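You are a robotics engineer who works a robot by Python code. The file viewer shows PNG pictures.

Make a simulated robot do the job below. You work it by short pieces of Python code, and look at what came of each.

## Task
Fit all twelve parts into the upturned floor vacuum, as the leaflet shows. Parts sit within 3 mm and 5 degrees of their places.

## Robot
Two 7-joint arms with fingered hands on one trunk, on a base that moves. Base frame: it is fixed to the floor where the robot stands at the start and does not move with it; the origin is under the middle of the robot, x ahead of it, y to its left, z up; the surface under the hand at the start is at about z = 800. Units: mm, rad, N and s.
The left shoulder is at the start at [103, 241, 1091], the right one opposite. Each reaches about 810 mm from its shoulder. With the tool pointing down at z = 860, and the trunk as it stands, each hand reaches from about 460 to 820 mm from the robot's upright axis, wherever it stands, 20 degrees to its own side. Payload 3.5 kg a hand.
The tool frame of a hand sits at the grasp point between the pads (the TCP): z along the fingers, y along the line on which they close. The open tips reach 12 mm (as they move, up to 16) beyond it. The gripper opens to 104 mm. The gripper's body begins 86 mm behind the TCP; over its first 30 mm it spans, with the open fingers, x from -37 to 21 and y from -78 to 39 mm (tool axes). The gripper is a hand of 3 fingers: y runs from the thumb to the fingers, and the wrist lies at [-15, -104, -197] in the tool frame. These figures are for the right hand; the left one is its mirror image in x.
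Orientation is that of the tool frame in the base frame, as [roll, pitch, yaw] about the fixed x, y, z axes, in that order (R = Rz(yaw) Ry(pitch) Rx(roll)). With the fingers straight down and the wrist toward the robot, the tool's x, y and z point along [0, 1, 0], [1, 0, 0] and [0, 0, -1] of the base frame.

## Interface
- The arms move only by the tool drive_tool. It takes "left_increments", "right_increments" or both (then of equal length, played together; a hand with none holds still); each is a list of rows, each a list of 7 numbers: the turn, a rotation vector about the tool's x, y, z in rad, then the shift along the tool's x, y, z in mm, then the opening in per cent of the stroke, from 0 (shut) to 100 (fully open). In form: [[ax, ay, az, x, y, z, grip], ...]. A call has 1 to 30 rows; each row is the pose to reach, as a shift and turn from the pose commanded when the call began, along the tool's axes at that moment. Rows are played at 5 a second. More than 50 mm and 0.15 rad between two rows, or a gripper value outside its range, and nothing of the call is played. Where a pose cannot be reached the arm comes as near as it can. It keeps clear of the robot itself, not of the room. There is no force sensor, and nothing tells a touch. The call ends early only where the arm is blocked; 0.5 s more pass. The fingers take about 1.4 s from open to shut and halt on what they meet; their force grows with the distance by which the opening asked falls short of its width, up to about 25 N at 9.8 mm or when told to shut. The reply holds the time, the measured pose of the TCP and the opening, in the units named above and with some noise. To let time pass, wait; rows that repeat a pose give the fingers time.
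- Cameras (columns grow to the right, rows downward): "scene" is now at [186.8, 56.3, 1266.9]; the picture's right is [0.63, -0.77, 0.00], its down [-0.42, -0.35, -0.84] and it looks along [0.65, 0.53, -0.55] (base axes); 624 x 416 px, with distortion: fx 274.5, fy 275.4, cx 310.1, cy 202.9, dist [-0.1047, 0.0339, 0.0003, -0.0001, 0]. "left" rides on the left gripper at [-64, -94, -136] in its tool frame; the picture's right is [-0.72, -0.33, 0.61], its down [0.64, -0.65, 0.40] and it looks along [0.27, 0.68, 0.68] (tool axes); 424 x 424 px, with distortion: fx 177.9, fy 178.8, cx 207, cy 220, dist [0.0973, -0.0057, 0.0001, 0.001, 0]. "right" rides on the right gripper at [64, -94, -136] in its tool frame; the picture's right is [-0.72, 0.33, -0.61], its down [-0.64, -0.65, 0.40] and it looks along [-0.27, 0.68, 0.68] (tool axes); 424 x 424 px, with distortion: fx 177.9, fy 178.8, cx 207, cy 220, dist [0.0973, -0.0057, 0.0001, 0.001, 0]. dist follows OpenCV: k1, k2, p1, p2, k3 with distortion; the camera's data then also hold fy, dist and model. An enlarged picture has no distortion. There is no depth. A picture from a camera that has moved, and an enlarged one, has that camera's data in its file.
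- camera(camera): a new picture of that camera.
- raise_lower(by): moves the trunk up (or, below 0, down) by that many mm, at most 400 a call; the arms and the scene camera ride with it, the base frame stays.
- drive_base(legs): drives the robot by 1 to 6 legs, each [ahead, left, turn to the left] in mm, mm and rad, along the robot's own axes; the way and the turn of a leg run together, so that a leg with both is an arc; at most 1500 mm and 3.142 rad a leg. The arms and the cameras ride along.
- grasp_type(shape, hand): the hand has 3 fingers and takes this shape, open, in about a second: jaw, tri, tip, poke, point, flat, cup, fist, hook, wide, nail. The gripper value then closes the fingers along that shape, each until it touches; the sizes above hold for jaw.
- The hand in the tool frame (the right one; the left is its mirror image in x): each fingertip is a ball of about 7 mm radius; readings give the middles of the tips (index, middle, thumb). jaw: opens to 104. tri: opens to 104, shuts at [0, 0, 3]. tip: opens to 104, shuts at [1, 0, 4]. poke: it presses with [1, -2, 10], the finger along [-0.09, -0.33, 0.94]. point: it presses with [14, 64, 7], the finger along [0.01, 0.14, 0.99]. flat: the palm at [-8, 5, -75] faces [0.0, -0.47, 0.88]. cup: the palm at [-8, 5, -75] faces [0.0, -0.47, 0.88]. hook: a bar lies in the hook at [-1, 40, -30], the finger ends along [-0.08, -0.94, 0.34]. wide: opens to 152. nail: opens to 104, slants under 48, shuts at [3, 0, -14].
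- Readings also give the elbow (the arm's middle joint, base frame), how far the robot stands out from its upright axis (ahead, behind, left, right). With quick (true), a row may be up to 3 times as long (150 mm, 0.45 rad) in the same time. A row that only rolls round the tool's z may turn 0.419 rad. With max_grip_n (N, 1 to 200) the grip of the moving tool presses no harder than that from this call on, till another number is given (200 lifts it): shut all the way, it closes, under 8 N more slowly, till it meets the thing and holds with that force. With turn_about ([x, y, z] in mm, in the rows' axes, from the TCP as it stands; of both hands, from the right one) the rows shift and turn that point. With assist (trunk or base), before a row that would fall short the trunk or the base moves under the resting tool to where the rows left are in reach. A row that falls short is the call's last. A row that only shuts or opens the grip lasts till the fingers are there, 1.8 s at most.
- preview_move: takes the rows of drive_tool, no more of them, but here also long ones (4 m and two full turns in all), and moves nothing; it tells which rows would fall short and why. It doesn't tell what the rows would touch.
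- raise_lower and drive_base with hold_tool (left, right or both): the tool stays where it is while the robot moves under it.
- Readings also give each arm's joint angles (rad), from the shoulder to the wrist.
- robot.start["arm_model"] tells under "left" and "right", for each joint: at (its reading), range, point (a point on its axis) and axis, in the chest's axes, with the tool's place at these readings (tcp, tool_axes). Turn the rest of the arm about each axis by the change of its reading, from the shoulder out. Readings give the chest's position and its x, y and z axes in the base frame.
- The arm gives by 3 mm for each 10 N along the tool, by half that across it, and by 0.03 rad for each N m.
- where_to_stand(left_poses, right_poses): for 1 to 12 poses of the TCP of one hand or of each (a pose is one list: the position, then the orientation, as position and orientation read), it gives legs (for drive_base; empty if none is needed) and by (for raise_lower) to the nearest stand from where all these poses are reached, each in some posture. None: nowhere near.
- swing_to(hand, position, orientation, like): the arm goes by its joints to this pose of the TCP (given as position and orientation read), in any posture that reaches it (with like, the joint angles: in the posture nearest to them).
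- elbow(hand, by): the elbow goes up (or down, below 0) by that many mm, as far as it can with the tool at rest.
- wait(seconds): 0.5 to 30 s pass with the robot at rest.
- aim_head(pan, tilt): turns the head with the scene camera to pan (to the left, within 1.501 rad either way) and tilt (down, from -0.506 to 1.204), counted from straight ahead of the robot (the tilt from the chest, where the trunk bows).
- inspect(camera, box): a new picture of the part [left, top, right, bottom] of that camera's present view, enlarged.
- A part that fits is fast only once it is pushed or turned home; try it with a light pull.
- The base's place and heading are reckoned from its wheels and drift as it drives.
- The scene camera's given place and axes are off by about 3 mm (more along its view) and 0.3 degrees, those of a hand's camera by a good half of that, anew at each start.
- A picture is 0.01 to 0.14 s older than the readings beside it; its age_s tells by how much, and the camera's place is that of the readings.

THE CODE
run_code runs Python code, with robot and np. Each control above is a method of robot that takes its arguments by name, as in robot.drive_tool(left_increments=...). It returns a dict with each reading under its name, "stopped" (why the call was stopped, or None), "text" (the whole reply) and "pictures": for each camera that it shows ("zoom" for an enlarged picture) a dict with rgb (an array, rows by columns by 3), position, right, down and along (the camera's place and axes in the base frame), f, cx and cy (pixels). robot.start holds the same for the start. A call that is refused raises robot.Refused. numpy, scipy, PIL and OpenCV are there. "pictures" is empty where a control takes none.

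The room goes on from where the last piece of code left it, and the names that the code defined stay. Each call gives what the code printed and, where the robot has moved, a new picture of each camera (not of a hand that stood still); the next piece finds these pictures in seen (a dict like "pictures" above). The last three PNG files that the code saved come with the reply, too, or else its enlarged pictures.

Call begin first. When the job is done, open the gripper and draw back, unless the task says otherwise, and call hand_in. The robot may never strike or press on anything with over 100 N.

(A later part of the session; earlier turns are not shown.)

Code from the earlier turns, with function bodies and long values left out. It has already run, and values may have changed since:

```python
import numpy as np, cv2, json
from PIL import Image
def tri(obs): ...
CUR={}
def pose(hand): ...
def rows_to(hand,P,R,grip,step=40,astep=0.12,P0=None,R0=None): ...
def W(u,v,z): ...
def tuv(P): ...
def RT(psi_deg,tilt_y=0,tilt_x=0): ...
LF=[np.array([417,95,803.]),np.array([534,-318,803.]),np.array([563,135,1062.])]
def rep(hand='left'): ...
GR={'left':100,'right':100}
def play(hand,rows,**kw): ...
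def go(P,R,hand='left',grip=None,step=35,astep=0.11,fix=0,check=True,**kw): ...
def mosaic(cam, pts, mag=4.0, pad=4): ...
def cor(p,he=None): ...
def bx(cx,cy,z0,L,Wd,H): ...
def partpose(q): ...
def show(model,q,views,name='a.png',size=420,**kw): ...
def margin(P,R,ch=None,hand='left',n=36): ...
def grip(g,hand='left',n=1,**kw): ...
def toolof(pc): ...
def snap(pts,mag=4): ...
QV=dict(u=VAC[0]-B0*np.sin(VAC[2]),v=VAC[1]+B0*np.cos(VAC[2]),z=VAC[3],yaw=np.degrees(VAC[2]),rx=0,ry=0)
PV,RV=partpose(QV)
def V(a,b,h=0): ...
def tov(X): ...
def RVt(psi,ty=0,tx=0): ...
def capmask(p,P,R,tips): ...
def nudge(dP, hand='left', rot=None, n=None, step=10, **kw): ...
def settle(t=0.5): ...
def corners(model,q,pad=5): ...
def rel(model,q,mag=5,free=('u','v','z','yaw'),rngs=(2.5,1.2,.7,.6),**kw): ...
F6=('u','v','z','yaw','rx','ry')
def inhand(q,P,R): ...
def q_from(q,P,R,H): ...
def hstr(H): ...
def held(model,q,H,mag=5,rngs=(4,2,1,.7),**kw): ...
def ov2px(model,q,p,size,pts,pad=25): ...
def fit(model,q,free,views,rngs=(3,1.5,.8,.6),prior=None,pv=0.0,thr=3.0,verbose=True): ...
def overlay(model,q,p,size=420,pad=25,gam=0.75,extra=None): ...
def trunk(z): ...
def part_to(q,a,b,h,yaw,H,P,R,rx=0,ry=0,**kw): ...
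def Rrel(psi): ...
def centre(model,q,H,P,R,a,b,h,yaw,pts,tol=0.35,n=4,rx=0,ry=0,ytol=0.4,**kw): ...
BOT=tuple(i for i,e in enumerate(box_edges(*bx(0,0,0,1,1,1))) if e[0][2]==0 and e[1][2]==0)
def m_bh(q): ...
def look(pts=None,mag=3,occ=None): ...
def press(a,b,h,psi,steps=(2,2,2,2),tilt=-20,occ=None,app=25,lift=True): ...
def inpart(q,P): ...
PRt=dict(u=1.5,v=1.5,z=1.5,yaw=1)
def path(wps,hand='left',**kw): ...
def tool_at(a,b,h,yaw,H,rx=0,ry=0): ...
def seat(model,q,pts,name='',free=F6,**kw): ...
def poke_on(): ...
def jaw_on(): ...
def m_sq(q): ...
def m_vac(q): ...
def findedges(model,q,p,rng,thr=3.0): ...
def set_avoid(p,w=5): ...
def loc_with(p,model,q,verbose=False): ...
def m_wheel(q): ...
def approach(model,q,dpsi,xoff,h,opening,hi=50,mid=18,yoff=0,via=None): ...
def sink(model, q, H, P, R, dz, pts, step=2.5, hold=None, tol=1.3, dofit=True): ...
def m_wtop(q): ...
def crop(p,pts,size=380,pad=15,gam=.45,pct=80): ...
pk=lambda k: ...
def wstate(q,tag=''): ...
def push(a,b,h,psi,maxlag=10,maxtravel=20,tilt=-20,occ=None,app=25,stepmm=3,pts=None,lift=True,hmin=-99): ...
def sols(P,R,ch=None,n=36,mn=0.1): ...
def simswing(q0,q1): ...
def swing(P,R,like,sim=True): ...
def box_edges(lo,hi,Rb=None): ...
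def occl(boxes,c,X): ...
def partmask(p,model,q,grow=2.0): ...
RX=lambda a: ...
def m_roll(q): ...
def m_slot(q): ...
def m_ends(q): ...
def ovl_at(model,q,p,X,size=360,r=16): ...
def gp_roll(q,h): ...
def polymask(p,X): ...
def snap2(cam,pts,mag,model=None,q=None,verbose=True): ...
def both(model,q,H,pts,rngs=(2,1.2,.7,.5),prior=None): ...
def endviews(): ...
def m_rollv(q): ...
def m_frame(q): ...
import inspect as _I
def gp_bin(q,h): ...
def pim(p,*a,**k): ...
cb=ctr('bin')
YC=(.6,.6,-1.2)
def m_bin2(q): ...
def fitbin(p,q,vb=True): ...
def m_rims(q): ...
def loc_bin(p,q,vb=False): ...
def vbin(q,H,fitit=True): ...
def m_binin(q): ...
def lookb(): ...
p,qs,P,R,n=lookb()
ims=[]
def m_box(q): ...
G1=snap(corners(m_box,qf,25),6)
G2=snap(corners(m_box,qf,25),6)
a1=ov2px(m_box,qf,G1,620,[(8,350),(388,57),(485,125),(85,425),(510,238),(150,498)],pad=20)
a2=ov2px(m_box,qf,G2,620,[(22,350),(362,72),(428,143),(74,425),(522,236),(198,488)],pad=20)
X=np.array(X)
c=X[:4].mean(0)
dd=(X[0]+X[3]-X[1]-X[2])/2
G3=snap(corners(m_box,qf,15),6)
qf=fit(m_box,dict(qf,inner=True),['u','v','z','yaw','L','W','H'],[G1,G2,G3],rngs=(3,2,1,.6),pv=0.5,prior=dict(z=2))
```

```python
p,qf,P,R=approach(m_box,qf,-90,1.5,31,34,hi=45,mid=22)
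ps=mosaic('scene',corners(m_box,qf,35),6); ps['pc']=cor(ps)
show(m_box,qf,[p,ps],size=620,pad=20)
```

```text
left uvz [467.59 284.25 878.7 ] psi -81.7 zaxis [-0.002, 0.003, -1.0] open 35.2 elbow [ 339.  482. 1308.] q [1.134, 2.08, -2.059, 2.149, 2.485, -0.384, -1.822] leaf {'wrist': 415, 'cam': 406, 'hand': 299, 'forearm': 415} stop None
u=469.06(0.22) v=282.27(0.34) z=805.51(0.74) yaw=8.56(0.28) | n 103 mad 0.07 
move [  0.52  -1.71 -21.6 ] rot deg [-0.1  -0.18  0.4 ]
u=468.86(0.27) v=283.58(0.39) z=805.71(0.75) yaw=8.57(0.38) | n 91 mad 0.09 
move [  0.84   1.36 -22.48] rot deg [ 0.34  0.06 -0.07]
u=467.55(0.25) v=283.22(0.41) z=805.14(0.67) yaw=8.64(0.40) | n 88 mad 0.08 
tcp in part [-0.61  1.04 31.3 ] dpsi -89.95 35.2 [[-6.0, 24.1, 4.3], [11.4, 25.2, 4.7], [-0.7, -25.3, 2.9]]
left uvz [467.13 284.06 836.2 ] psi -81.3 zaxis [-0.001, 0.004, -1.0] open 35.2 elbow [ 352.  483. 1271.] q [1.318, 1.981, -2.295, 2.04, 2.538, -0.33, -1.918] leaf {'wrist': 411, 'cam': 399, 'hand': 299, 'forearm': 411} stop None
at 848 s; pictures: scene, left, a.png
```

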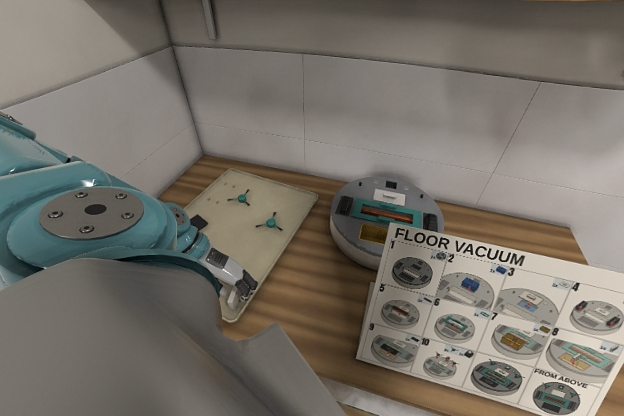

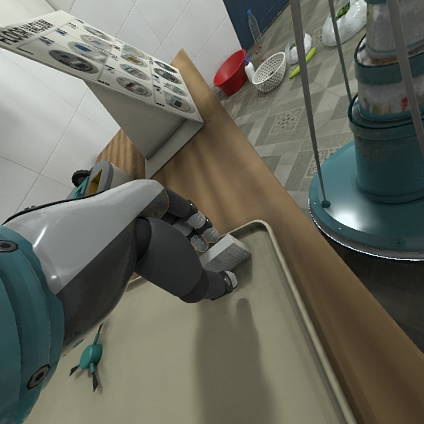

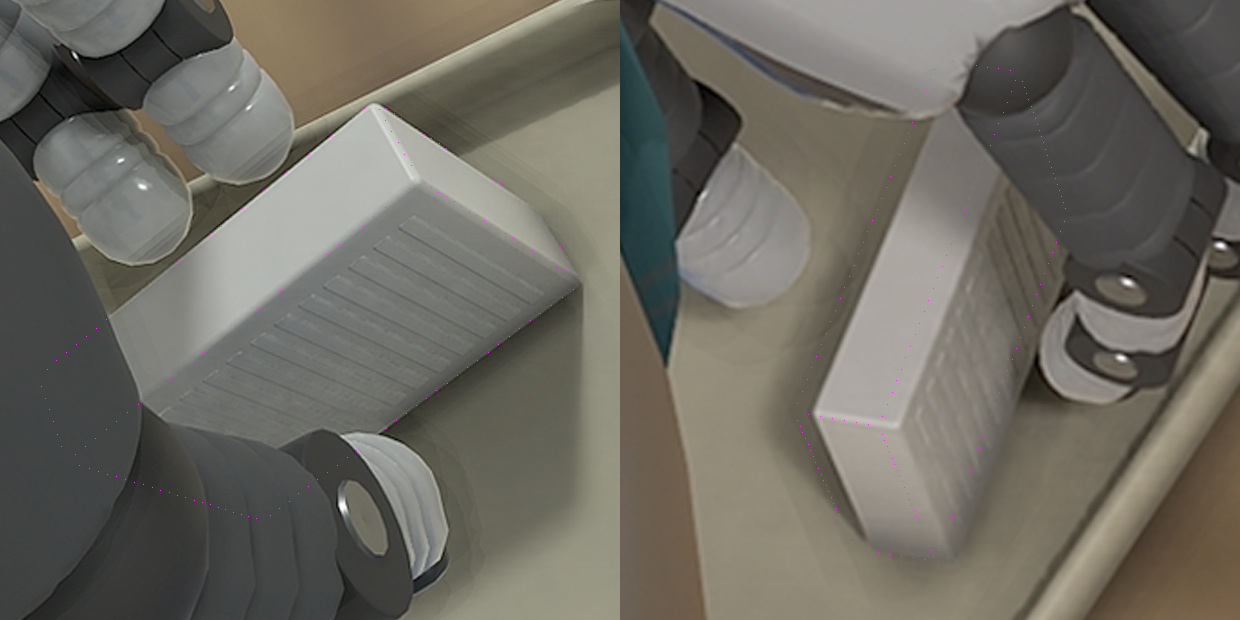

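```python
nudge(partpose(qf)[1]@np.array([-0.5,-1.0,0]),step=2)
grip(20); grip(13); grip(7); settle(); print(CUR['left_opening'],CUR['left_fingertips'])
p,qf,P,R=rel(m_box,qf,prior=PRt); Hf=inhand(qf,P,R); print(hstr(Hf))
nudge([0,0,20],step=5)
p,qf,Hf=held(m_box,qf,Hf,mag=6,rngs=(2.5,1.2,.7))
show(m_box,qf,[p],size=620,pad=15)
```

```text
10.8 [[-5.6, 11.7, 4.0], [10.1, 12.6, 4.7], [-1.0, -10.2, 1.4]]
u=468.00(0.35) v=284.15(0.53) z=805.53(0.98) yaw=9.11(0.53) | n 75 mad 0.15 
[ 0.13 -0.66 30.04] [179.88   0.13  -0.35]
u=467.44(0.65) v=284.10(1.10) z=823.59(2.32) yaw=9.25(0.48) rx=2.39(0.69) ry=-0.18(0.39) | n 76 mad 0.04 
in hand [ 0.34 -0.14 31.21] [-177.77    0.3    -0.56] 12.5 [[-5.6, 11.8, 2.6], [11.0, 12.9, 3.6], [-0.9, -10.1, 2.6]]
at 855 s; pictures: scene, left, a.png
```

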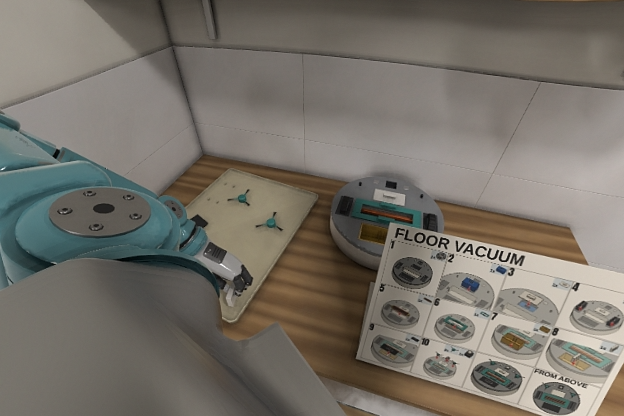

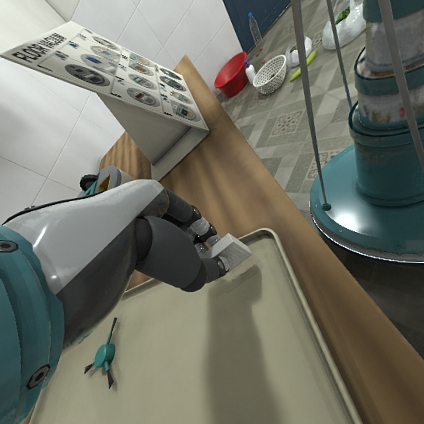

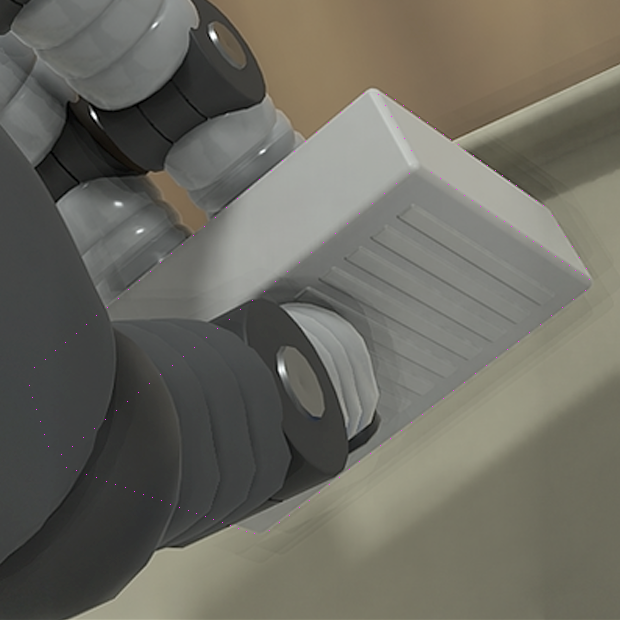

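```python
P0,R0=pose('left')
for hh in(-15,40): print(margin(V(-100.6,0,hh),RVt(-90)))
Pt,Rt=tool_at(cb[0],cb[1],12,0,Hf)
path([(P0+[0,0,40],R0,15),(W(540,270,950),RT(-85),25),(W(690,150,955),Rt,30),(Pt+[0,0,30],Rt,30),(Pt,Rt,10)]); rep()
PB3=np.array([V(a,b,h) for a in(-140,-40) for b in(-75,75) for h in(0,)]+[V(-130,0,55)])
settle(); p=snap(PB3,5); p['pc']=cor(p); ps=mosaic('scene',PB3,6); ps['pc']=cor(ps)
q0=q_from(qf,*toolof(cor(p)),Hf)
Image.fromarray(np.hstack([overlay(m_box,q0,p,size=620,pad=60),overlay(m_box,q0,ps,size=620,pad=60)])).save('a.png')
```

```text
(np.float64(1.08), [1.03, 0.89, -1.21, 1.21, 1.79, -0.84, -0.94], [544.0, 272.0, 1138.0])
(np.float64(1.09), [1.12, 0.96, -1.2, 1.34, 1.76, -0.92, -0.82], [548.0, 287.0, 1161.0])
left uvz [720.31 -19.43 918.3 ] psi -89.9 zaxis [-0.005, -0.037, -0.999] open 10.7 elbow [ 551.  293. 1166.] q [1.129, 0.984, -1.225, 1.346, 1.826, -0.895, -0.866] leaf {'wrist': 195, 'cam': 122, 'hand': 164, 'forearm': 195} stop None
at 860 s; pictures: scene, left, a.png
```

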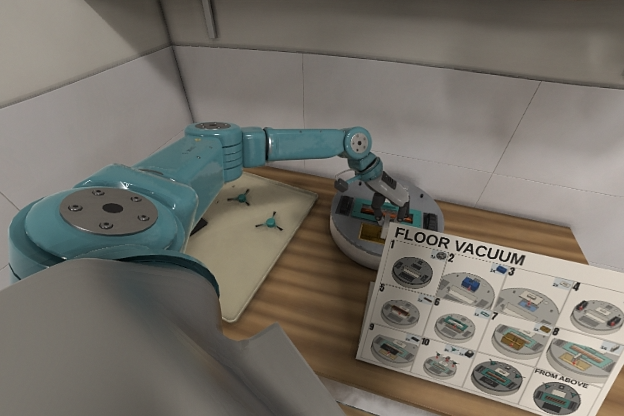

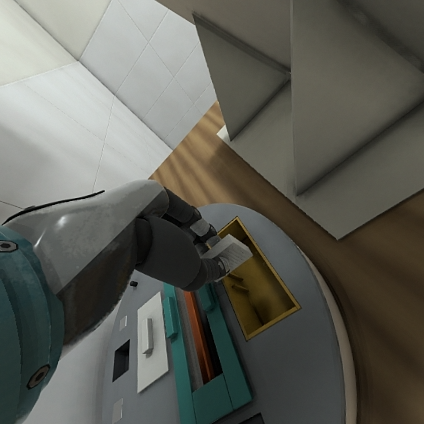

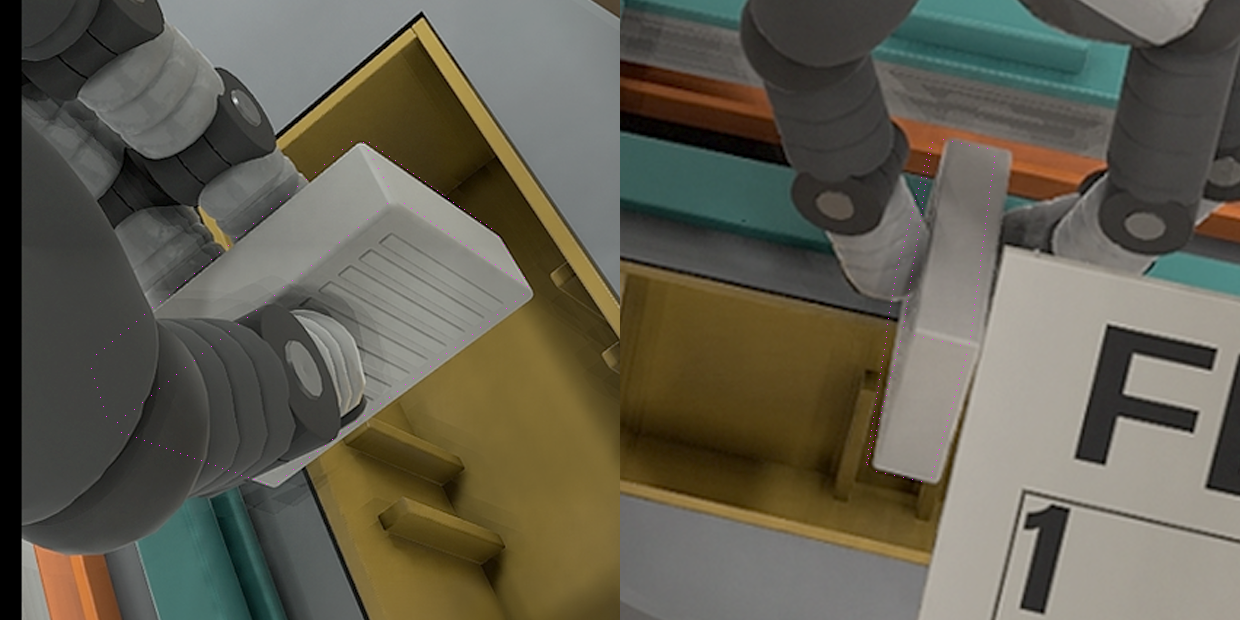

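```python
u_=tuv(V(cb[0],0.1,-48.1)); QS=dict(qs,u=u_[0],v=u_[1],z=u_[2],yaw=90+QV['yaw'],rx=0.,ry=0.,inner=True,chan=None)
def m_binv(q):
    m=m_binin(QS) if not hasattr(m_binv,'m') else m_binv.m; m_binv.m=m; return m
def loc_on(p,model,q,mask,prior,rngs):
    p.pop('loc',None); p['mask']=mask; p['avoid']=None
    q2=fit(model,q,F6,[p],rngs=rngs,prior=prior,thr=3,verbose=False)
    P0,R0=partpose(q); P1,R1=partpose(q2); D=R0@R1.T; pc=dict(p['pc0']); pc['position']=P0+D@(pc['position']-P1)
    for k in('right','down','along'): pc[k]=D@pc[k]
    p['loc']=pc; p['pc']=pc; p['mask']=p['hmask']; return P0-P1
def scene_snap(pts,mag=6):
    p=mosaic('scene',pts,mag); P,R=pose('left'); capmask(p,P,R,CUR['left_fingertips']); p['pc']=cor(p)
    m=p['hmask']|polymask(p,[LF[0]+[0,3,0],LF[1],LF[2]+[0,2,3],LF[1]+LF[2]-LF[0]+[0,0,3]]); p['hmask']=m; return p
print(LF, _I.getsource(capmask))
ps=scene_snap(PB3)
e=loc_on(ps,m_binv,QS,partmask(ps,m_box,q0,4),dict(u=3,v=3,z=3,yaw=.25,rx=.25,ry=.25),(4,2.5,1.2,.7)); print(e,fit.n,fit.mad)
e=loc_on(p,m_binv,QS,partmask(p,m_box,q0,2),dict(u=1.5,v=1.5,z=1.5,yaw=.15,rx=.15,ry=.15),(2.5,1.2,.7,.5)); print(e,fit.n,fit.mad)
mm=ps['rgb'].copy(); mm[ps['hmask']]//=2
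Image.fromarray(np.hstack([overlay(m_binv,QS,p,size=620,pad=10),overlay(m_binv,QS,dict(ps,rgb=mm),size=620,pad=10)])).save('a.png')
```

```text
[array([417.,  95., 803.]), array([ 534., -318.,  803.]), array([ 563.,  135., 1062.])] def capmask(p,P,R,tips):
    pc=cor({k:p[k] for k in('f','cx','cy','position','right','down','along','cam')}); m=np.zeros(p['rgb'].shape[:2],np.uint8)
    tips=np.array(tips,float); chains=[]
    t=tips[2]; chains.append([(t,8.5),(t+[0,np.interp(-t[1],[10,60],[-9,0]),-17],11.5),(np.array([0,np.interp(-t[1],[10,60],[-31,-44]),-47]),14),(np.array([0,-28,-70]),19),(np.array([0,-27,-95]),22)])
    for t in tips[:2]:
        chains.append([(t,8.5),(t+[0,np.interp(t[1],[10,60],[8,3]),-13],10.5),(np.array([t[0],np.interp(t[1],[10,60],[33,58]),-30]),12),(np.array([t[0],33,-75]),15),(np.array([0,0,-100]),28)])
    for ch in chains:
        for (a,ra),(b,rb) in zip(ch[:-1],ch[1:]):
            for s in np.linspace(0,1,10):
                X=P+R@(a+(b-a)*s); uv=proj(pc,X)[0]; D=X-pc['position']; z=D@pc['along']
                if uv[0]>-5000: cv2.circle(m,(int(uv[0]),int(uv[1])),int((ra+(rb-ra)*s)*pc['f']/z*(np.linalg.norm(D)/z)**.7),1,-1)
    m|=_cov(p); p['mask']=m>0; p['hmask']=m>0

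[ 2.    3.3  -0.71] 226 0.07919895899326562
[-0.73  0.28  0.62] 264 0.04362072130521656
at 860 s; pictures: a.png
```

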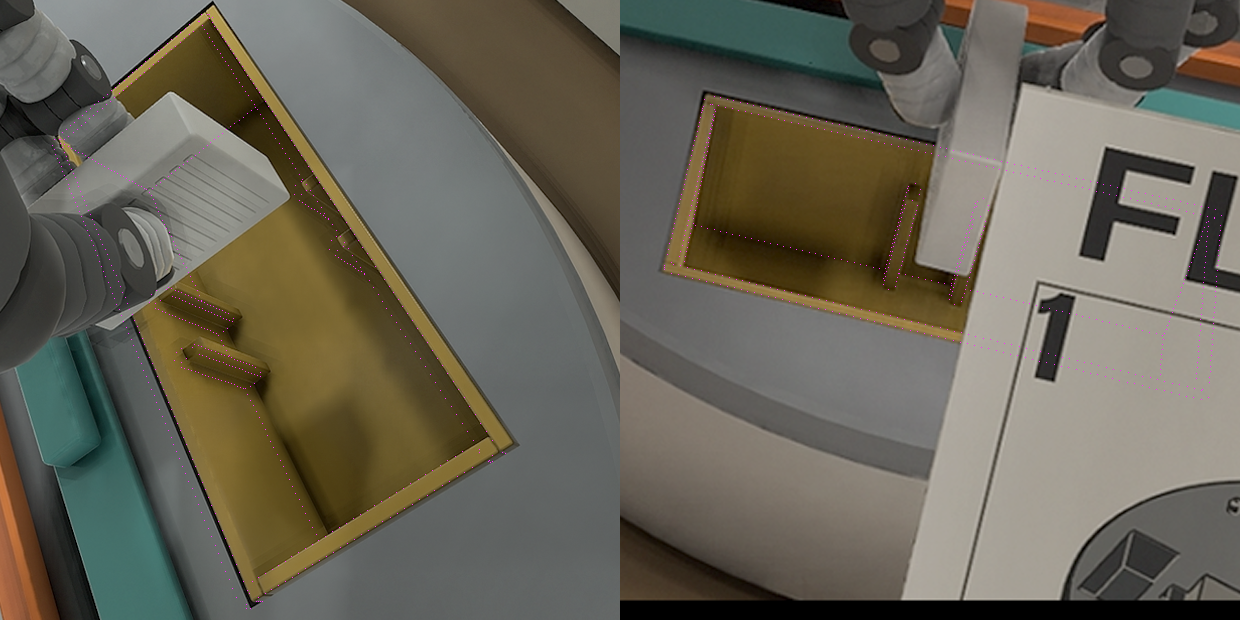

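```python
def m_top(q): return {'boxes':[bx(0,0,q['H']-0.3,q['L'],q['W'],0.3)]}
def loc2(p,occ_mask,s):
    p.pop('loc',None); p['mask']=occ_mask; p['avoid']=None
    pr=dict(u=s,v=s,z=s,yaw=.2,rx=.2,ry=.2)
    q1=fit(m_top,dict(QS,chan=YC,inner=False,bev=0),['u','v','z'],[p],rngs=(6,3,1.2,.7),prior=pr,verbose=False); n1=fit.n
    q2=fit(m_binv,dict(QS,u=q1['u'],v=q1['v'],z=q1['z']),F6,[p],rngs=(1.2,.8,.6),prior=pr,verbose=False)
    P0,R0=partpose(QS); P1,R1=partpose(q2); D=R0@R1.T; pc=dict(p['pc0']); pc['position']=P0+D@(pc['position']-P1)
    for k in('right','down','along'): pc[k]=D@pc[k]
    p['loc']=pc; p['pc']=pc; p['mask']=p['hmask']; return (P0-P1).round(1),(P0-partpose(q1)[0]).round(1),n1,fit.n,round(fit.mad,2)
print(loc2(p,partmask(p,m_box,q0,2),2)); print(loc2(ps,partmask(ps,m_box,q0,4),3))
Image.fromarray(np.hstack([overlay(m_binv,QS,p,size=620,pad=10),overlay(m_binv,QS,ps,size=620,pad=10)])).save('a.png')
```

```text
(array([1.9, 1. , 0.6]), array([1.9, 1.1, 1. ]), 133, 411, np.float64(0.04))
(array([ 4.1,  4. , -3. ]), array([ 3.9,  3.8, -2.8]), 82, 257, np.float64(0.08))
at 860 s; pictures: a.png
```

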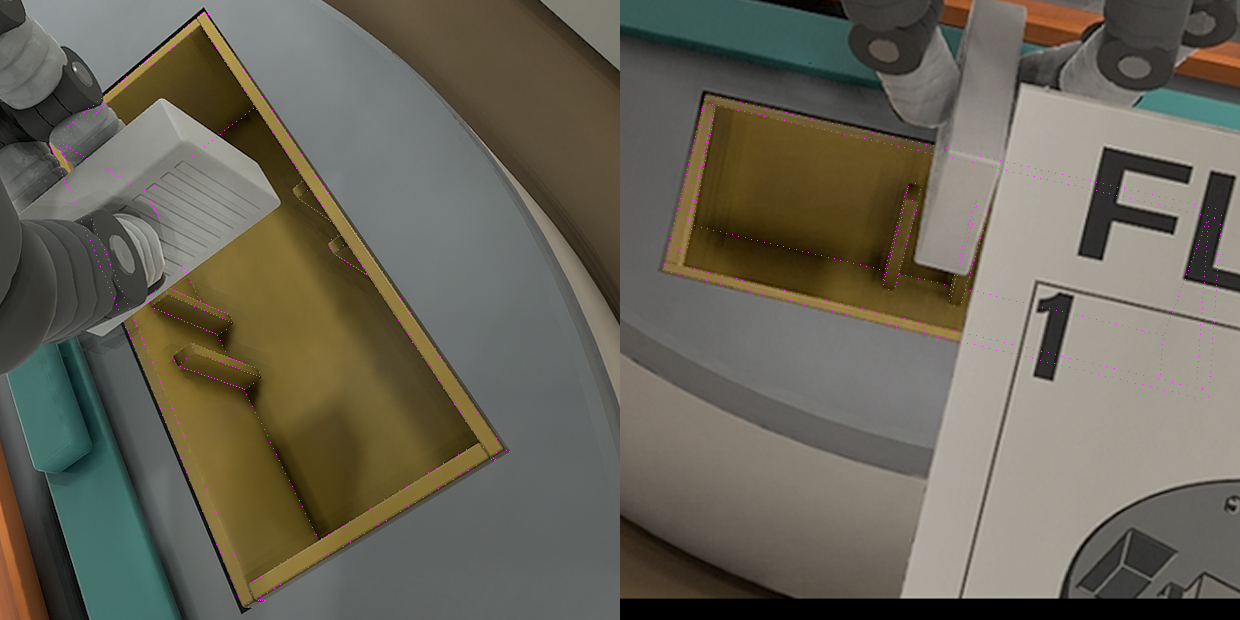

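```python
def ffit(p,ps,q,H,free=F6):
    P,R=toolof(p['pc']); q2=fit(m_box,q_from(q,P,R,H),free,[p,ps],rngs=(2,1.2,.7,.5),prior=dict(u=2,v=2,z=2,yaw=2,rx=3,ry=2),verbose=False); H2=inhand(q2,P,R)
    print('filter',tov(partpose(q2)[0]),'yaw %.2f rx %.2f ry %.2f'%(q2['yaw']-QV['yaw'],q2['rx'],q2['ry']),'n',fit.n,'mad %.2f'%fit.mad,'| tcp',tov(P),'H',hstr(H2),CUR['left_opening']); return q2,H2,P,R
q_,H_,P,R=ffit(p,ps,qf,Hf,free=list(F6)+['L','W','H']); print(q_['L'],q_['W'],q_['H'])
qf,Hf,P,R=ffit(p,ps,qf,Hf)
def vfil(q,H):
    settle(); p=snap(PB3,5); p['pc']=cor(p); ps=scene_snap(PB3); q0=q_from(q,*toolof(p['pc']),H)
    a=loc2(p,partmask(p,m_box,q0,3),2); b=loc2(ps,partmask(ps,m_box,q0,5),3); print('  loc',a[0],a[3],b[0],b[3])
    return (p,ps)+ffit(p,ps,q,H)
for i in range(4):
    part_to(qf,cb[0],0.1,3,0,Hf,P,R,step=4,verbose=False)
    p,ps,qf,Hf,P,R=vfil(qf,Hf); e=tov(partpose(qf)[0])-[cb[0],0.1,3]
    if abs(e[0])<.3 and abs(e[1])<.5: break
show(m_box,qf,[p,ps],size=620,pad=15)
```

```text
Traceback (most recent call last):
  File "code169", line 2, in ffit
    P,R=toolof(p['pc']); q2=fit(m_box,q_from(q,P,R,H),free,[p,ps],rngs=(2,1.2,.7,.5),prior=dict(u=2,v=2,z=2,yaw=2,rx=3,ry=2),verbose=False); H2=inhand(q2,P,R)
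                            ~~~^^^^^^^^^^^^^^^^^^^^^^^^^^^^^^^^^^^^^^^^^^^^^^^^^^^^^^^^^^^^^^^^^^^^^^^^^^^^^^^^^^^^^^^^^^^^^^^^^^^^^^^^^^^^
  File "code46", line 42, in fit
    ob=[findedges(model,q,p,rng,thr) for p in views]
        ~~~~~~~~~^^^^^^^^^^^^^^^^^^^
  File "code75", line 4, in findedges
    out=_fe(model,q,p,rng,thr)
  File "code58", line 14, in findedges
    ok&=~p['mask'][np.clip(uv[:,1].astype(int),0,H-1),np.clip(uv[:,0].astype(int),0,Wd-1)]
numpy._core._exceptions._UFuncOutputCastingError: Cannot cast ufunc 'bitwise_and' output from dtype('uint8') to dtype('bool') with casting rule 'same_kind'
at 860 s; pictures: none, as the robot has not moved
```

```python
def scene_snap(pts,mag=6):
    p=mosaic('scene',pts,mag); P,R=pose('left'); capmask(p,P,R,CUR['left_fingertips']); p['pc']=cor(p)
    p['hmask']=p['hmask']|(polymask(p,[LF[0]+[0,3,0],LF[1],LF[2]+[0,2,3],LF[1]+LF[2]-LF[0]+[0,0,3]])>0); p['mask']=p['hmask']; return p
ps['hmask']=ps['hmask']>0; ps['mask']=ps['hmask']
q_,H_,P,R=ffit(p,ps,qf,Hf,free=list(F6)+['L','W','H']); print(q_['L'],q_['W'],q_['H'])
qf,Hf,P,R=ffit(p,ps,qf,Hf)
def vfil(q,H):
    settle(); p=snap(PB3,5); p['pc']=cor(p); ps=scene_snap(PB3); q0=q_from(q,*toolof(p['pc']),H)
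    a=loc2(p,partmask(p,m_box,q0,3),2); b=loc2(ps,partmask(ps,m_box,q0,5),3); print('  loc',a[0],a[3],b[0],b[3])
    return (p,ps)+ffit(p,ps,q,H)
for i in range(4):
    part_to(qf,cb[0],0.1,3,0,Hf,P,R,step=4,verbose=False)
    p,ps,qf,Hf,P,R=vfil(qf,Hf); e=tov(partpose(qf)[0])-[cb[0],0.1,3]
    if abs(e[0])<.3 and abs(e[1])<.5: break
show(m_box,qf,[p,ps],size=620,pad=15)
```

```text
filter [-97.67   1.39  14.31] yaw -0.39 rx 0.95 ry 0.40 n 160 mad 0.09 | tcp [-97.72   1.24  45.29] H [ 0.17 -1.39 30.95] [-176.76   -0.19    0.18] 10.7
51.145359647525396 11.304963375434692 37.3450470817598
filter [-97.61   1.18  14.23] yaw -0.37 rx 0.81 ry 0.12 n 158 mad 0.10 | tcp [-97.72   1.24  45.29] H [ 0.23 -1.19 31.04] [-176.9     0.09    0.17] 10.7
  loc [ 1.6 -1.3  0.7] 362 [ 2.8  3.6 -1.7] 187
filter [-100.07   -0.36    1.74] yaw -0.50 rx 0.10 ry -0.01 n 165 mad 0.09 | tcp [-100.31    0.23   32.87] H [ 0.22 -1.15 31.11] [-176.7    -0.06    0.28] 10.7
  loc [ 1.8 -0.4  0.7] 359 [ 3.1  3.7 -2. ] 187
filter [-100.39    0.64    1.65] yaw -0.00 rx 0.04 ry 0.02 n 165 mad 0.09 | tcp [-100.64    1.23   32.77] H [ 0.21 -1.15 31.11] [-176.76   -0.1     0.29] 10.7
  loc [1.9 0.2 0.6] 349 [ 3.   3.7 -1.9] 187
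filter [-101.28    0.36    2.61] yaw 0.05 rx 0.09 ry 0.01 n 166 mad 0.10 | tcp [-101.55    0.96   33.78] H [ 0.24 -1.14 31.15] [-176.72   -0.08    0.23] 10.7
  loc [ 3.  -0.5 -1.7] 358 [ 3.2  3.7 -2.1] 190
filter [-100.3     0.67    3.55] yaw 0.01 rx 0.05 ry 0.03 n 157 mad 0.09 | tcp [-100.56    1.27   34.7 ] H [ 0.23 -1.16 31.14] [-176.71   -0.09    0.25] 10.7
at 864 s; pictures: scene, left, a.png
```

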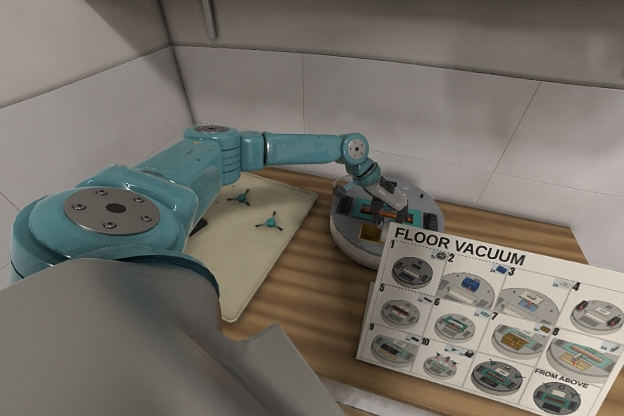

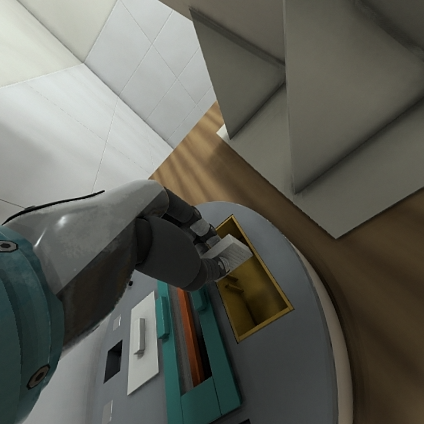

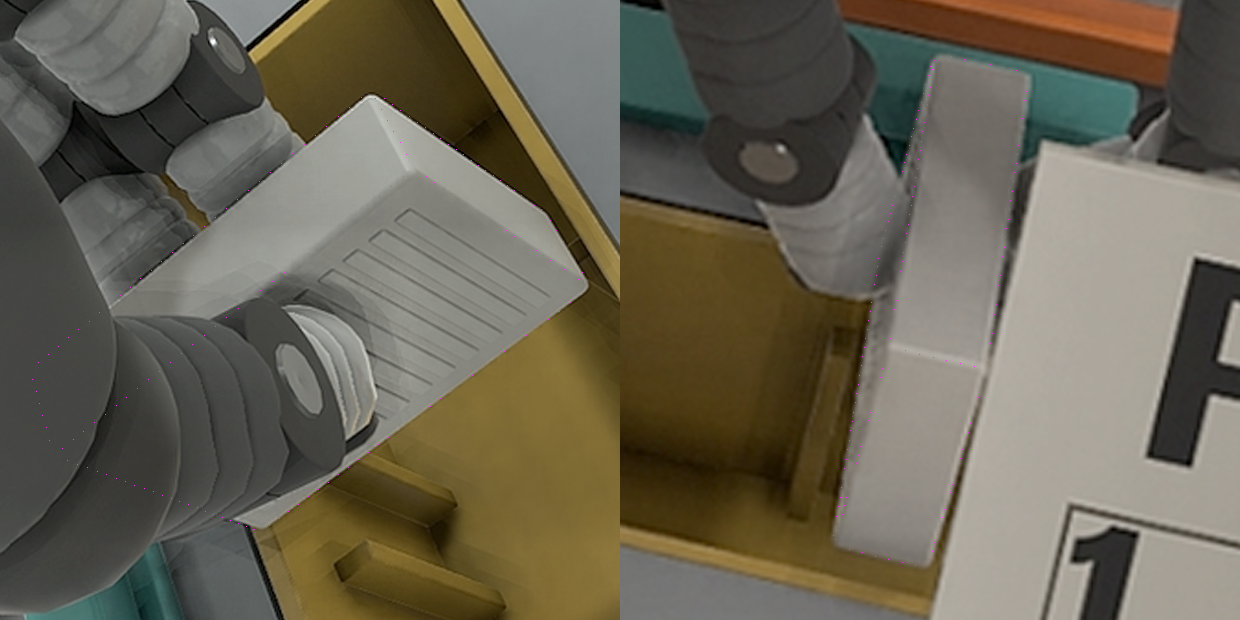

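```python
def vtool(q,H):
    settle(); p=snap(PB3,5); p['pc']=cor(p); q0=q_from(q,*toolof(p['pc']),H); a=loc2(p,partmask(p,m_box,q0,3),2); P,R=toolof(p['pc']); q2=q_from(q,P,R,H)
    q3=fit(m_box,dict(q2,skip=BOT),F6,[p],rngs=(1.2,.7,.5),prior=dict(u=.6,v=.6,z=.6,yaw=.7,rx=.7,ry=.7),verbose=False)
    print('tcp',tov(P),'pred',tov(partpose(q2)[0]),'fit',tov(partpose(q3)[0]),'yaw %.2f rx %.2f ry %.2f'%(q3['yaw']-QV['yaw'],q3['rx'],q3['ry']),a[3],fit.n,CUR['left_opening']); return p,q2,P,R
z0=P[2]; nudge(RV@np.array([-0.2,-0.5,0])+[0,0,-9],step=2.5)
p,qf,P,R=vtool(qf,Hf); print('lag',9-(z0-P[2]))
ps=scene_snap(PB3); loc2(ps,partmask(ps,m_box,qf,5),3)
show(m_box,qf,[p,ps],size=620,pad=15)
```

```text
tcp [-101.59   -0.06   28.15] pred [-101.29   -0.67   -3.  ] fit [-101.49   -0.52   -3.21] yaw -0.05 rx -0.02 ry -0.57 339 44 10.7
lag 2.45102065536139
at 866 s; pictures: scene, left, a.png
```

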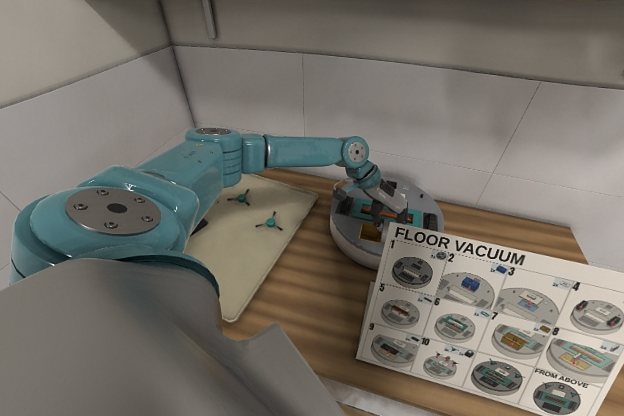

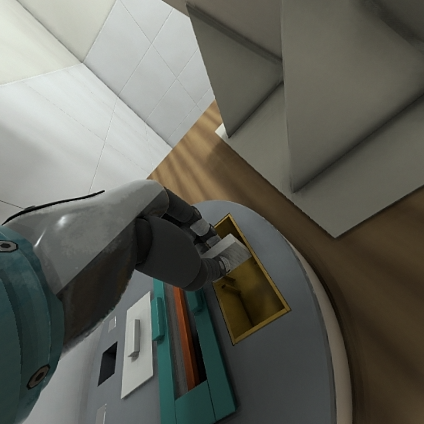

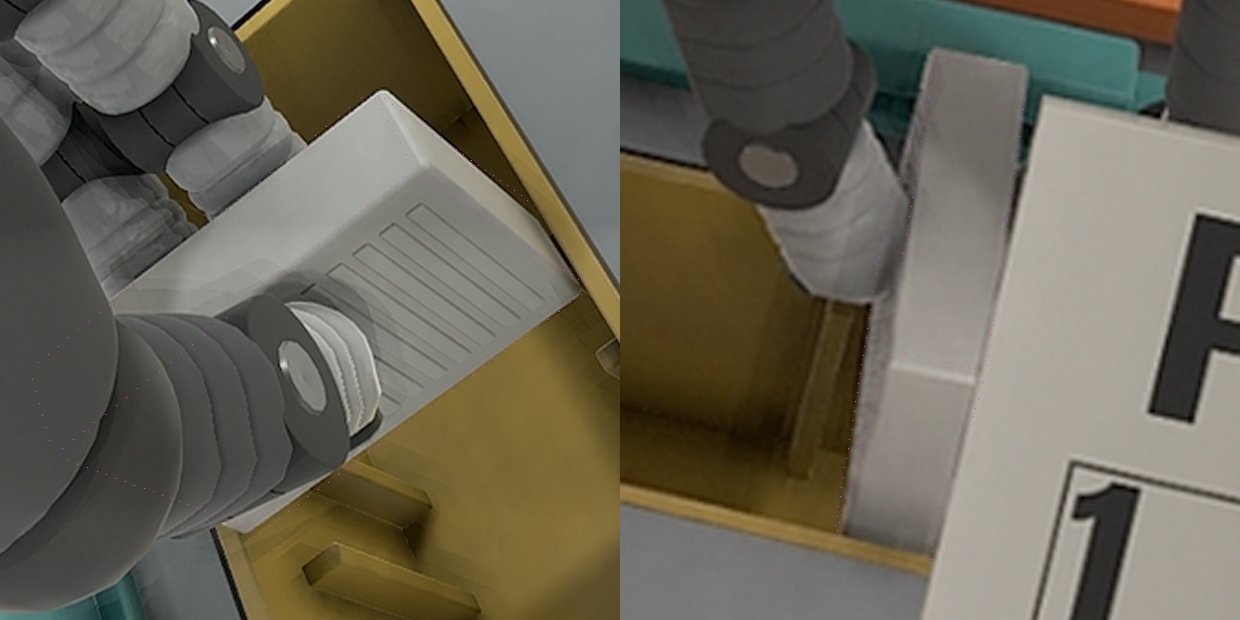

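```python
def m_filin(q):
    P,R=partpose(q); o=R.T@(V(cb[0],0.1,-0.1)-P)
    return {'boxes':m_box(q)['boxes'],'occ':[(np.array([o[0]-80,-70,-60.]),np.array([o[0]-26.1,70,o[2]]))]}
q_=fit(m_filin,qf,F6,[p,ps],rngs=(1.5,.8,.5),prior=dict(u=2,v=2,z=2,yaw=2,rx=3,ry=3)); print(tov(partpose(q_)[0]),hstr(inhand(q_,P,R)))
Pp,Rp=partpose(q_); print([tov(Pp+Rp@np.array([s*25.5,0,0])) for s in(1,-1)])
ims=[ovl_at(m_box,q_,p,Pp+Rp@np.array([25.5,5.8,0]),size=500,r=12),ovl_at(m_box,q_,p,Pp+Rp@np.array([-25.5,5.8,0]),size=500,r=12)]
Image.fromarray(np.hstack(ims)).save('a.png')
```

```text
u=720.19(0.13) v=-22.20(0.09) z=870.32(0.21) yaw=1.93(0.18) rx=-0.66(0.20) ry=-3.89(0.32) | n 155 mad 0.10 
[-99.81  -0.99  -2.71] [ 1.7  -0.82 30.87] [-177.38    3.83   -0.99]
[array([-74.38,  -0.34,  -0.98]), array([-125.25,   -1.64,   -4.44])]
at 866 s; pictures: a.png
```

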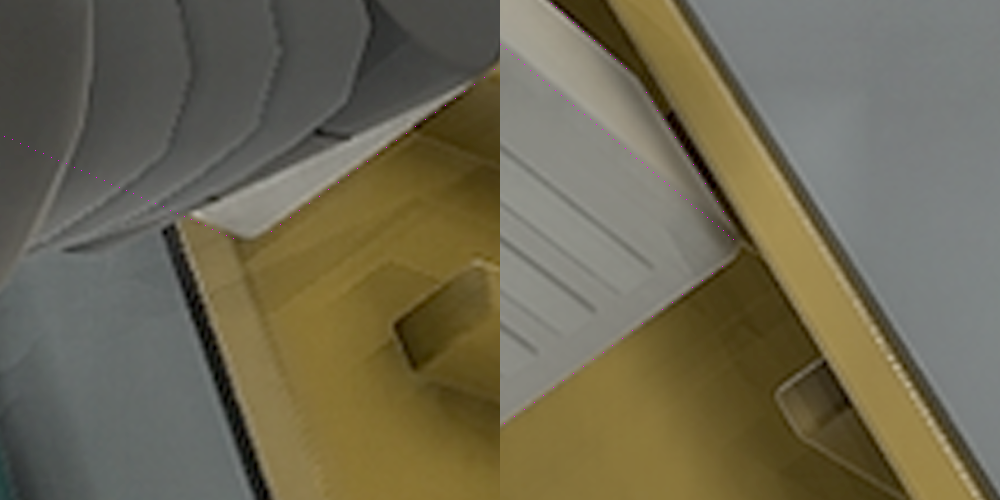

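```python
Hf=inhand(q_,P,R); qf=q_
nudge([0,0,9],step=3)
p,ps,qf,Hf,P,R=vfil(qf,Hf)
for i in range(5):
    part_to(qf,-101.0,0.1,2.0,0,Hf,P,R,step=3,verbose=False)
    p,ps,qf,Hf,P,R=vfil(qf,Hf); e=tov(partpose(qf)[0])-[-101.0,0.1,2]
    if abs(e[0])<.3 and abs(e[1])<.7 and abs(qf['ry'])<.5: break
show(m_box,qf,[p,ps],size=620,pad=15)
```

```text
loc [ 1.6 -0.1 -0.1] 370 [ 3.2  3.7 -2.1] 195
filter [-99.84  -1.2    3.9 ] yaw 0.74 rx -0.13 ry -1.06 n 161 mad 0.11 | tcp [-100.45   -0.47   34.97] H [ 0.57 -1.03 31.06] [-176.88    1.     -0.4 ] 10.9
  loc [ 1.3  0.  -0.4] 348 [ 3.1  3.7 -1.9] 186
filter [-101.32    0.5     1.89] yaw 0.25 rx -0.44 ry 0.01 n 161 mad 0.09 | tcp [-101.37    1.33   32.9 ] H [ 0.54 -1.08 31.  ] [-176.91    0.91   -0.43] 10.9
  loc [ 2.4  0.5 -0.2] 352 [ 2.8  3.6 -1.7] 184
filter [-100.65    0.98    1.43] yaw -0.01 rx 0.23 ry 0.16 n 162 mad 0.11 | tcp [-100.62    1.53   32.59] H [ 0.61 -0.99 31.15] [-176.94    1.02   -0.44] 10.9
  loc [ 1.2 -2.   0.2] 353 [ 2.8  3.6 -1.7] 189
filter [-101.3    -0.26    2.43] yaw -0.05 rx 0.34 ry 0.24 n 160 mad 0.12 | tcp [-101.25    0.27   33.59] H [ 0.58 -1.   31.14] [-176.85    0.94   -0.4 ] 10.9
  loc [ 2.2 -0.1  1. ] 345 [ 2.9  3.7 -1.8] 187
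filter [-101.46    0.44    2.4 ] yaw -0.04 rx -0.27 ry 0.04 n 162 mad 0.09 | tcp [-101.48    1.17   33.45] H [ 0.57 -1.07 31.04] [-176.96    0.99   -0.42] 10.9
  loc [ 1.9 -0.2 -0.3] 359 [ 3.1  3.7 -1.9] 191
filter [-100.79   -0.51    2.43] yaw -0.12 rx -0.12 ry -0.32 n 164 mad 0.09 | tcp [-101.03    0.17   33.51] H [ 0.54 -1.04 31.07] [-176.97    0.89   -0.33] 10.9
at 872 s; pictures: scene, left, a.png
```

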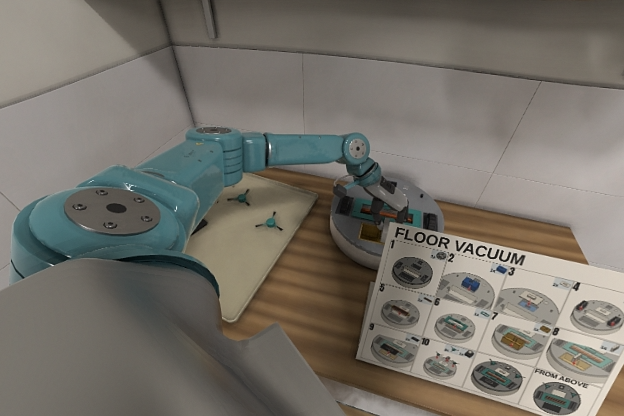

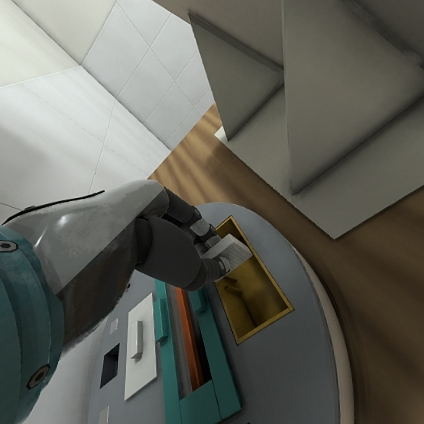

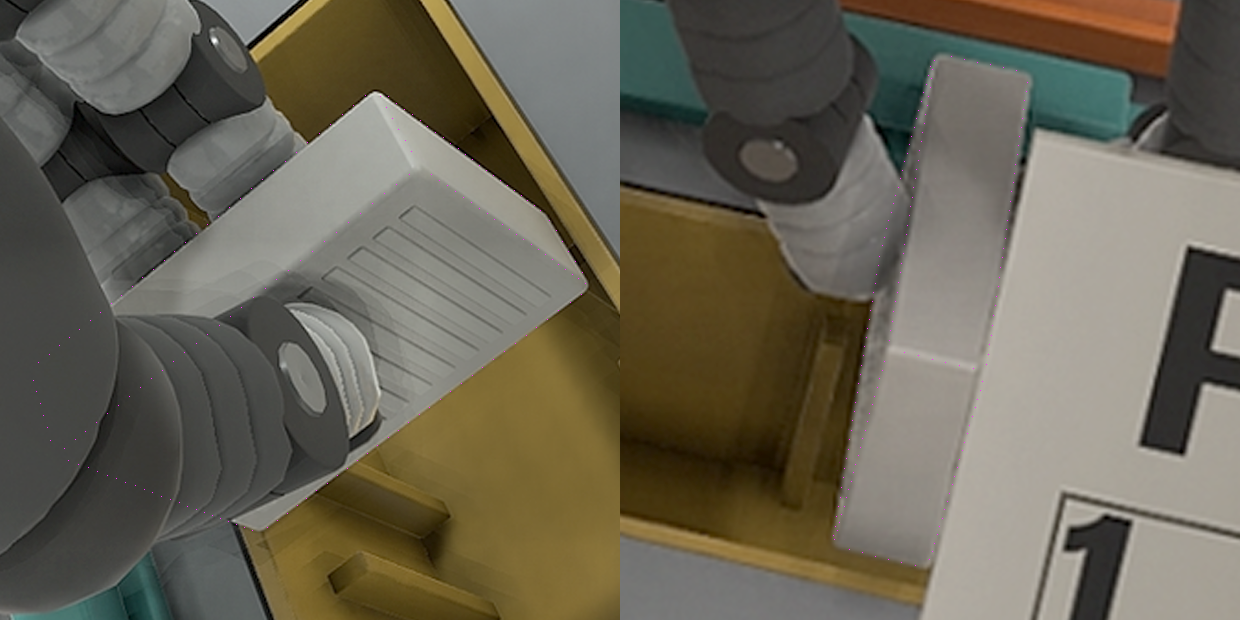

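```python
def vfil2(q,H):
    settle(); p=snap(PB3,5); p['pc']=cor(p); ps=scene_snap(PB3); q0=q_from(q,*toolof(p['pc']),H)
    a=loc2(p,partmask(p,m_box,q0,3),2); b=loc2(ps,partmask(ps,m_box,q0,5),3); P,R=toolof(p['pc'])
    q2=fit(m_filin,q_from(q,P,R,H),F6,[p,ps],rngs=(2,1.2,.7,.5),prior=dict(u=2,v=2,z=2,yaw=2,rx=3,ry=3),verbose=False); H2=inhand(q2,P,R); Pp,Rp=partpose(q2)
    print('filter',tov(Pp),'yaw %.2f rx %.2f ry %.2f'%(q2['yaw']-QV['yaw'],q2['rx'],q2['ry']),'ends',[tov(Pp+Rp@np.array([s*25.5,0,0])) for s in(1,-1)],'n',fit.n,'| tcp',tov(P),'H',hstr(H2),CUR['left_opening'])
    return p,ps,q2,H2,P,R
P0,R0=pose('left'); rows=[]
for da,db,dz in[(-0.2,0.2,-1.5),(-0.4,0.4,-3),(-1.0,0.5,-4),(-1.0,0.5,-4.5),(0.0,0.5,-5),(-0.3,0.5,-5.5)]:
    rows.append([0,0,0]+list(map(float,R0.T@(RV@np.array([da,db,dz]))))+[GR['left']])
play('left',rows)
p,ps,qf,Hf,P,R=vfil2(qf,Hf); show(m_box,qf,[p,ps],size=620,pad=15)
```

```text
filter [-100.74   -0.92   -3.  ] yaw 0.01 rx -0.07 ry -0.48 ends [array([-75.24,  -0.92,  -2.78]), array([-126.24,   -0.93,   -3.21])] n 150 | tcp [-101.11   -0.21   28.19] H [ 0.65 -1.01 31.17] [-176.92    1.02   -0.47] 10.9
at 874 s; pictures: scene, left, a.png
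```

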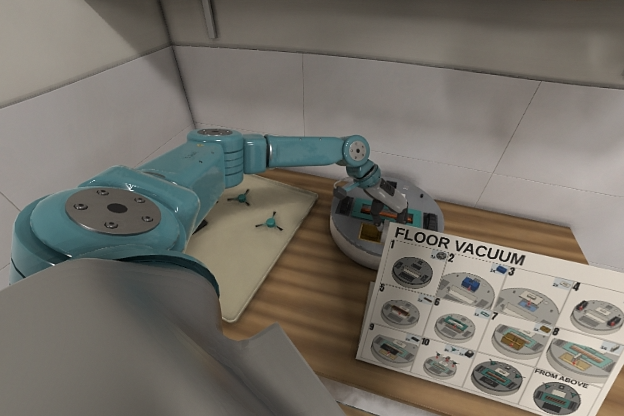

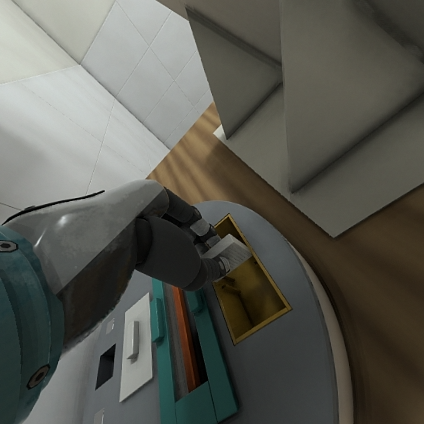

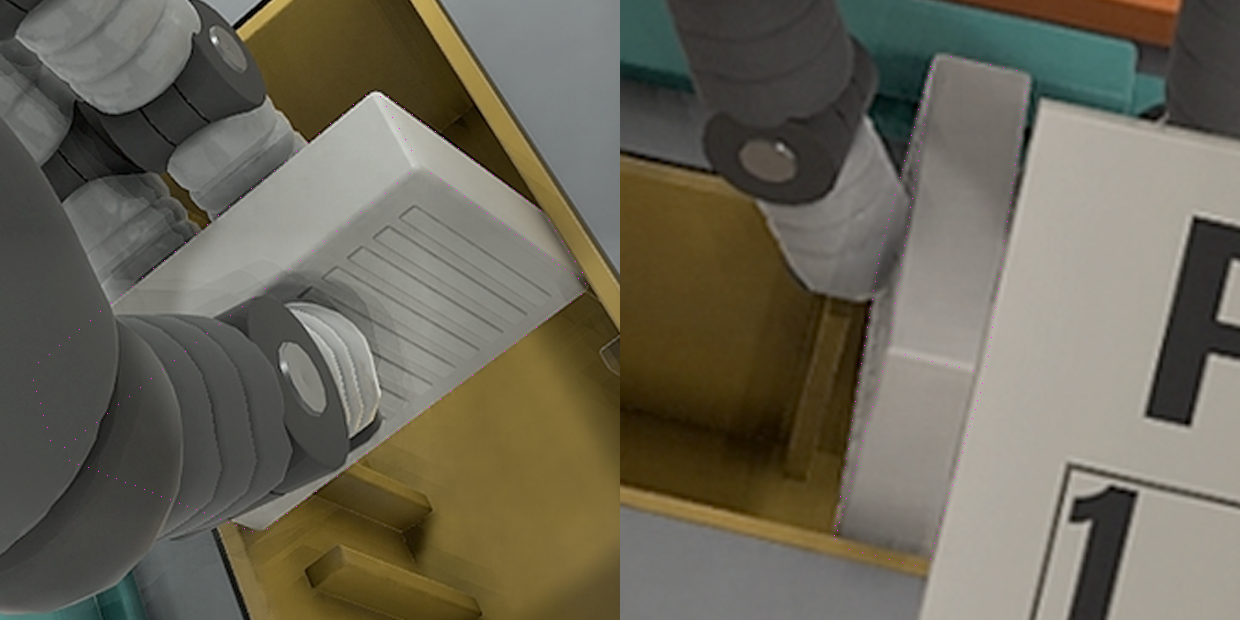

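```python
for i in range(4):
    e=np.array([-100.75,0.1,-9.3])-tov(partpose(qf)[0])
    if i and abs(e[1])<.4: break
    nudge(RV@(e*[.7,.8,1]),step=2.5); p,ps,qf,Hf,P,R=vfil2(qf,Hf)
z0=P[2]; nudge([0,0,-5.5],step=2); p,ps,qf,Hf,P,R=vfil2(qf,Hf); print('lag',5.5-(z0-P[2]))
show(m_box,qf,[p,ps],size=620,pad=15)
```

```text
filter [-100.72   -0.38   -8.84] yaw 0.40 rx -0.47 ry -1.17 ends [array([-75.23,  -0.2 ,  -8.32]), array([-126.21,   -0.56,   -9.36])] n 140 | tcp [-101.47    0.47   22.37] H [ 1.05 -0.88 31.2 ] [-177.34    1.76   -0.83] 10.9
filter [-100.76    0.57   -9.95] yaw 0.75 rx -0.60 ry -1.61 ends [array([-75.28,   0.91,  -9.23]), array([-126.25,    0.24,  -10.67])] n 135 | tcp [-101.73    1.46   21.28] H [ 1.25 -0.87 31.22] [-177.4     2.18   -1.15] 10.9
filter [-100.56   -0.42   -8.79] yaw 0.60 rx -0.60 ry -1.37 ends [array([-75.07,  -0.15,  -8.18]), array([-126.05,   -0.68,   -9.4 ])] n 139 | tcp [-101.41    0.43   22.36] H [ 1.15 -0.88 31.14] [-177.46    1.96   -1.01] 10.9
filter [-99.89  -0.11 -10.  ] yaw 0.65 rx -0.54 ry -1.05 ends [array([-74.4 ,   0.18,  -9.53]), array([-125.39,   -0.41,  -10.47])] n 141 | tcp [-100.57    0.73   21.22] H [ 0.97 -0.88 31.2 ] [-177.4     1.64   -1.07] 10.9
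filter [-100.39   -0.27  -14.95] yaw 0.26 rx -0.12 ry -2.64 ends [array([-74.92,  -0.15, -13.77]), array([-125.87,   -0.38,  -16.13])] n 122 | tcp [-102.22    0.41   16.28] H [ 2.11 -1.02 31.2 ] [-177.03    3.19   -0.59] 11.0
lag 0.5654632888665674
at 880 s; pictures: scene, left, a.png
```

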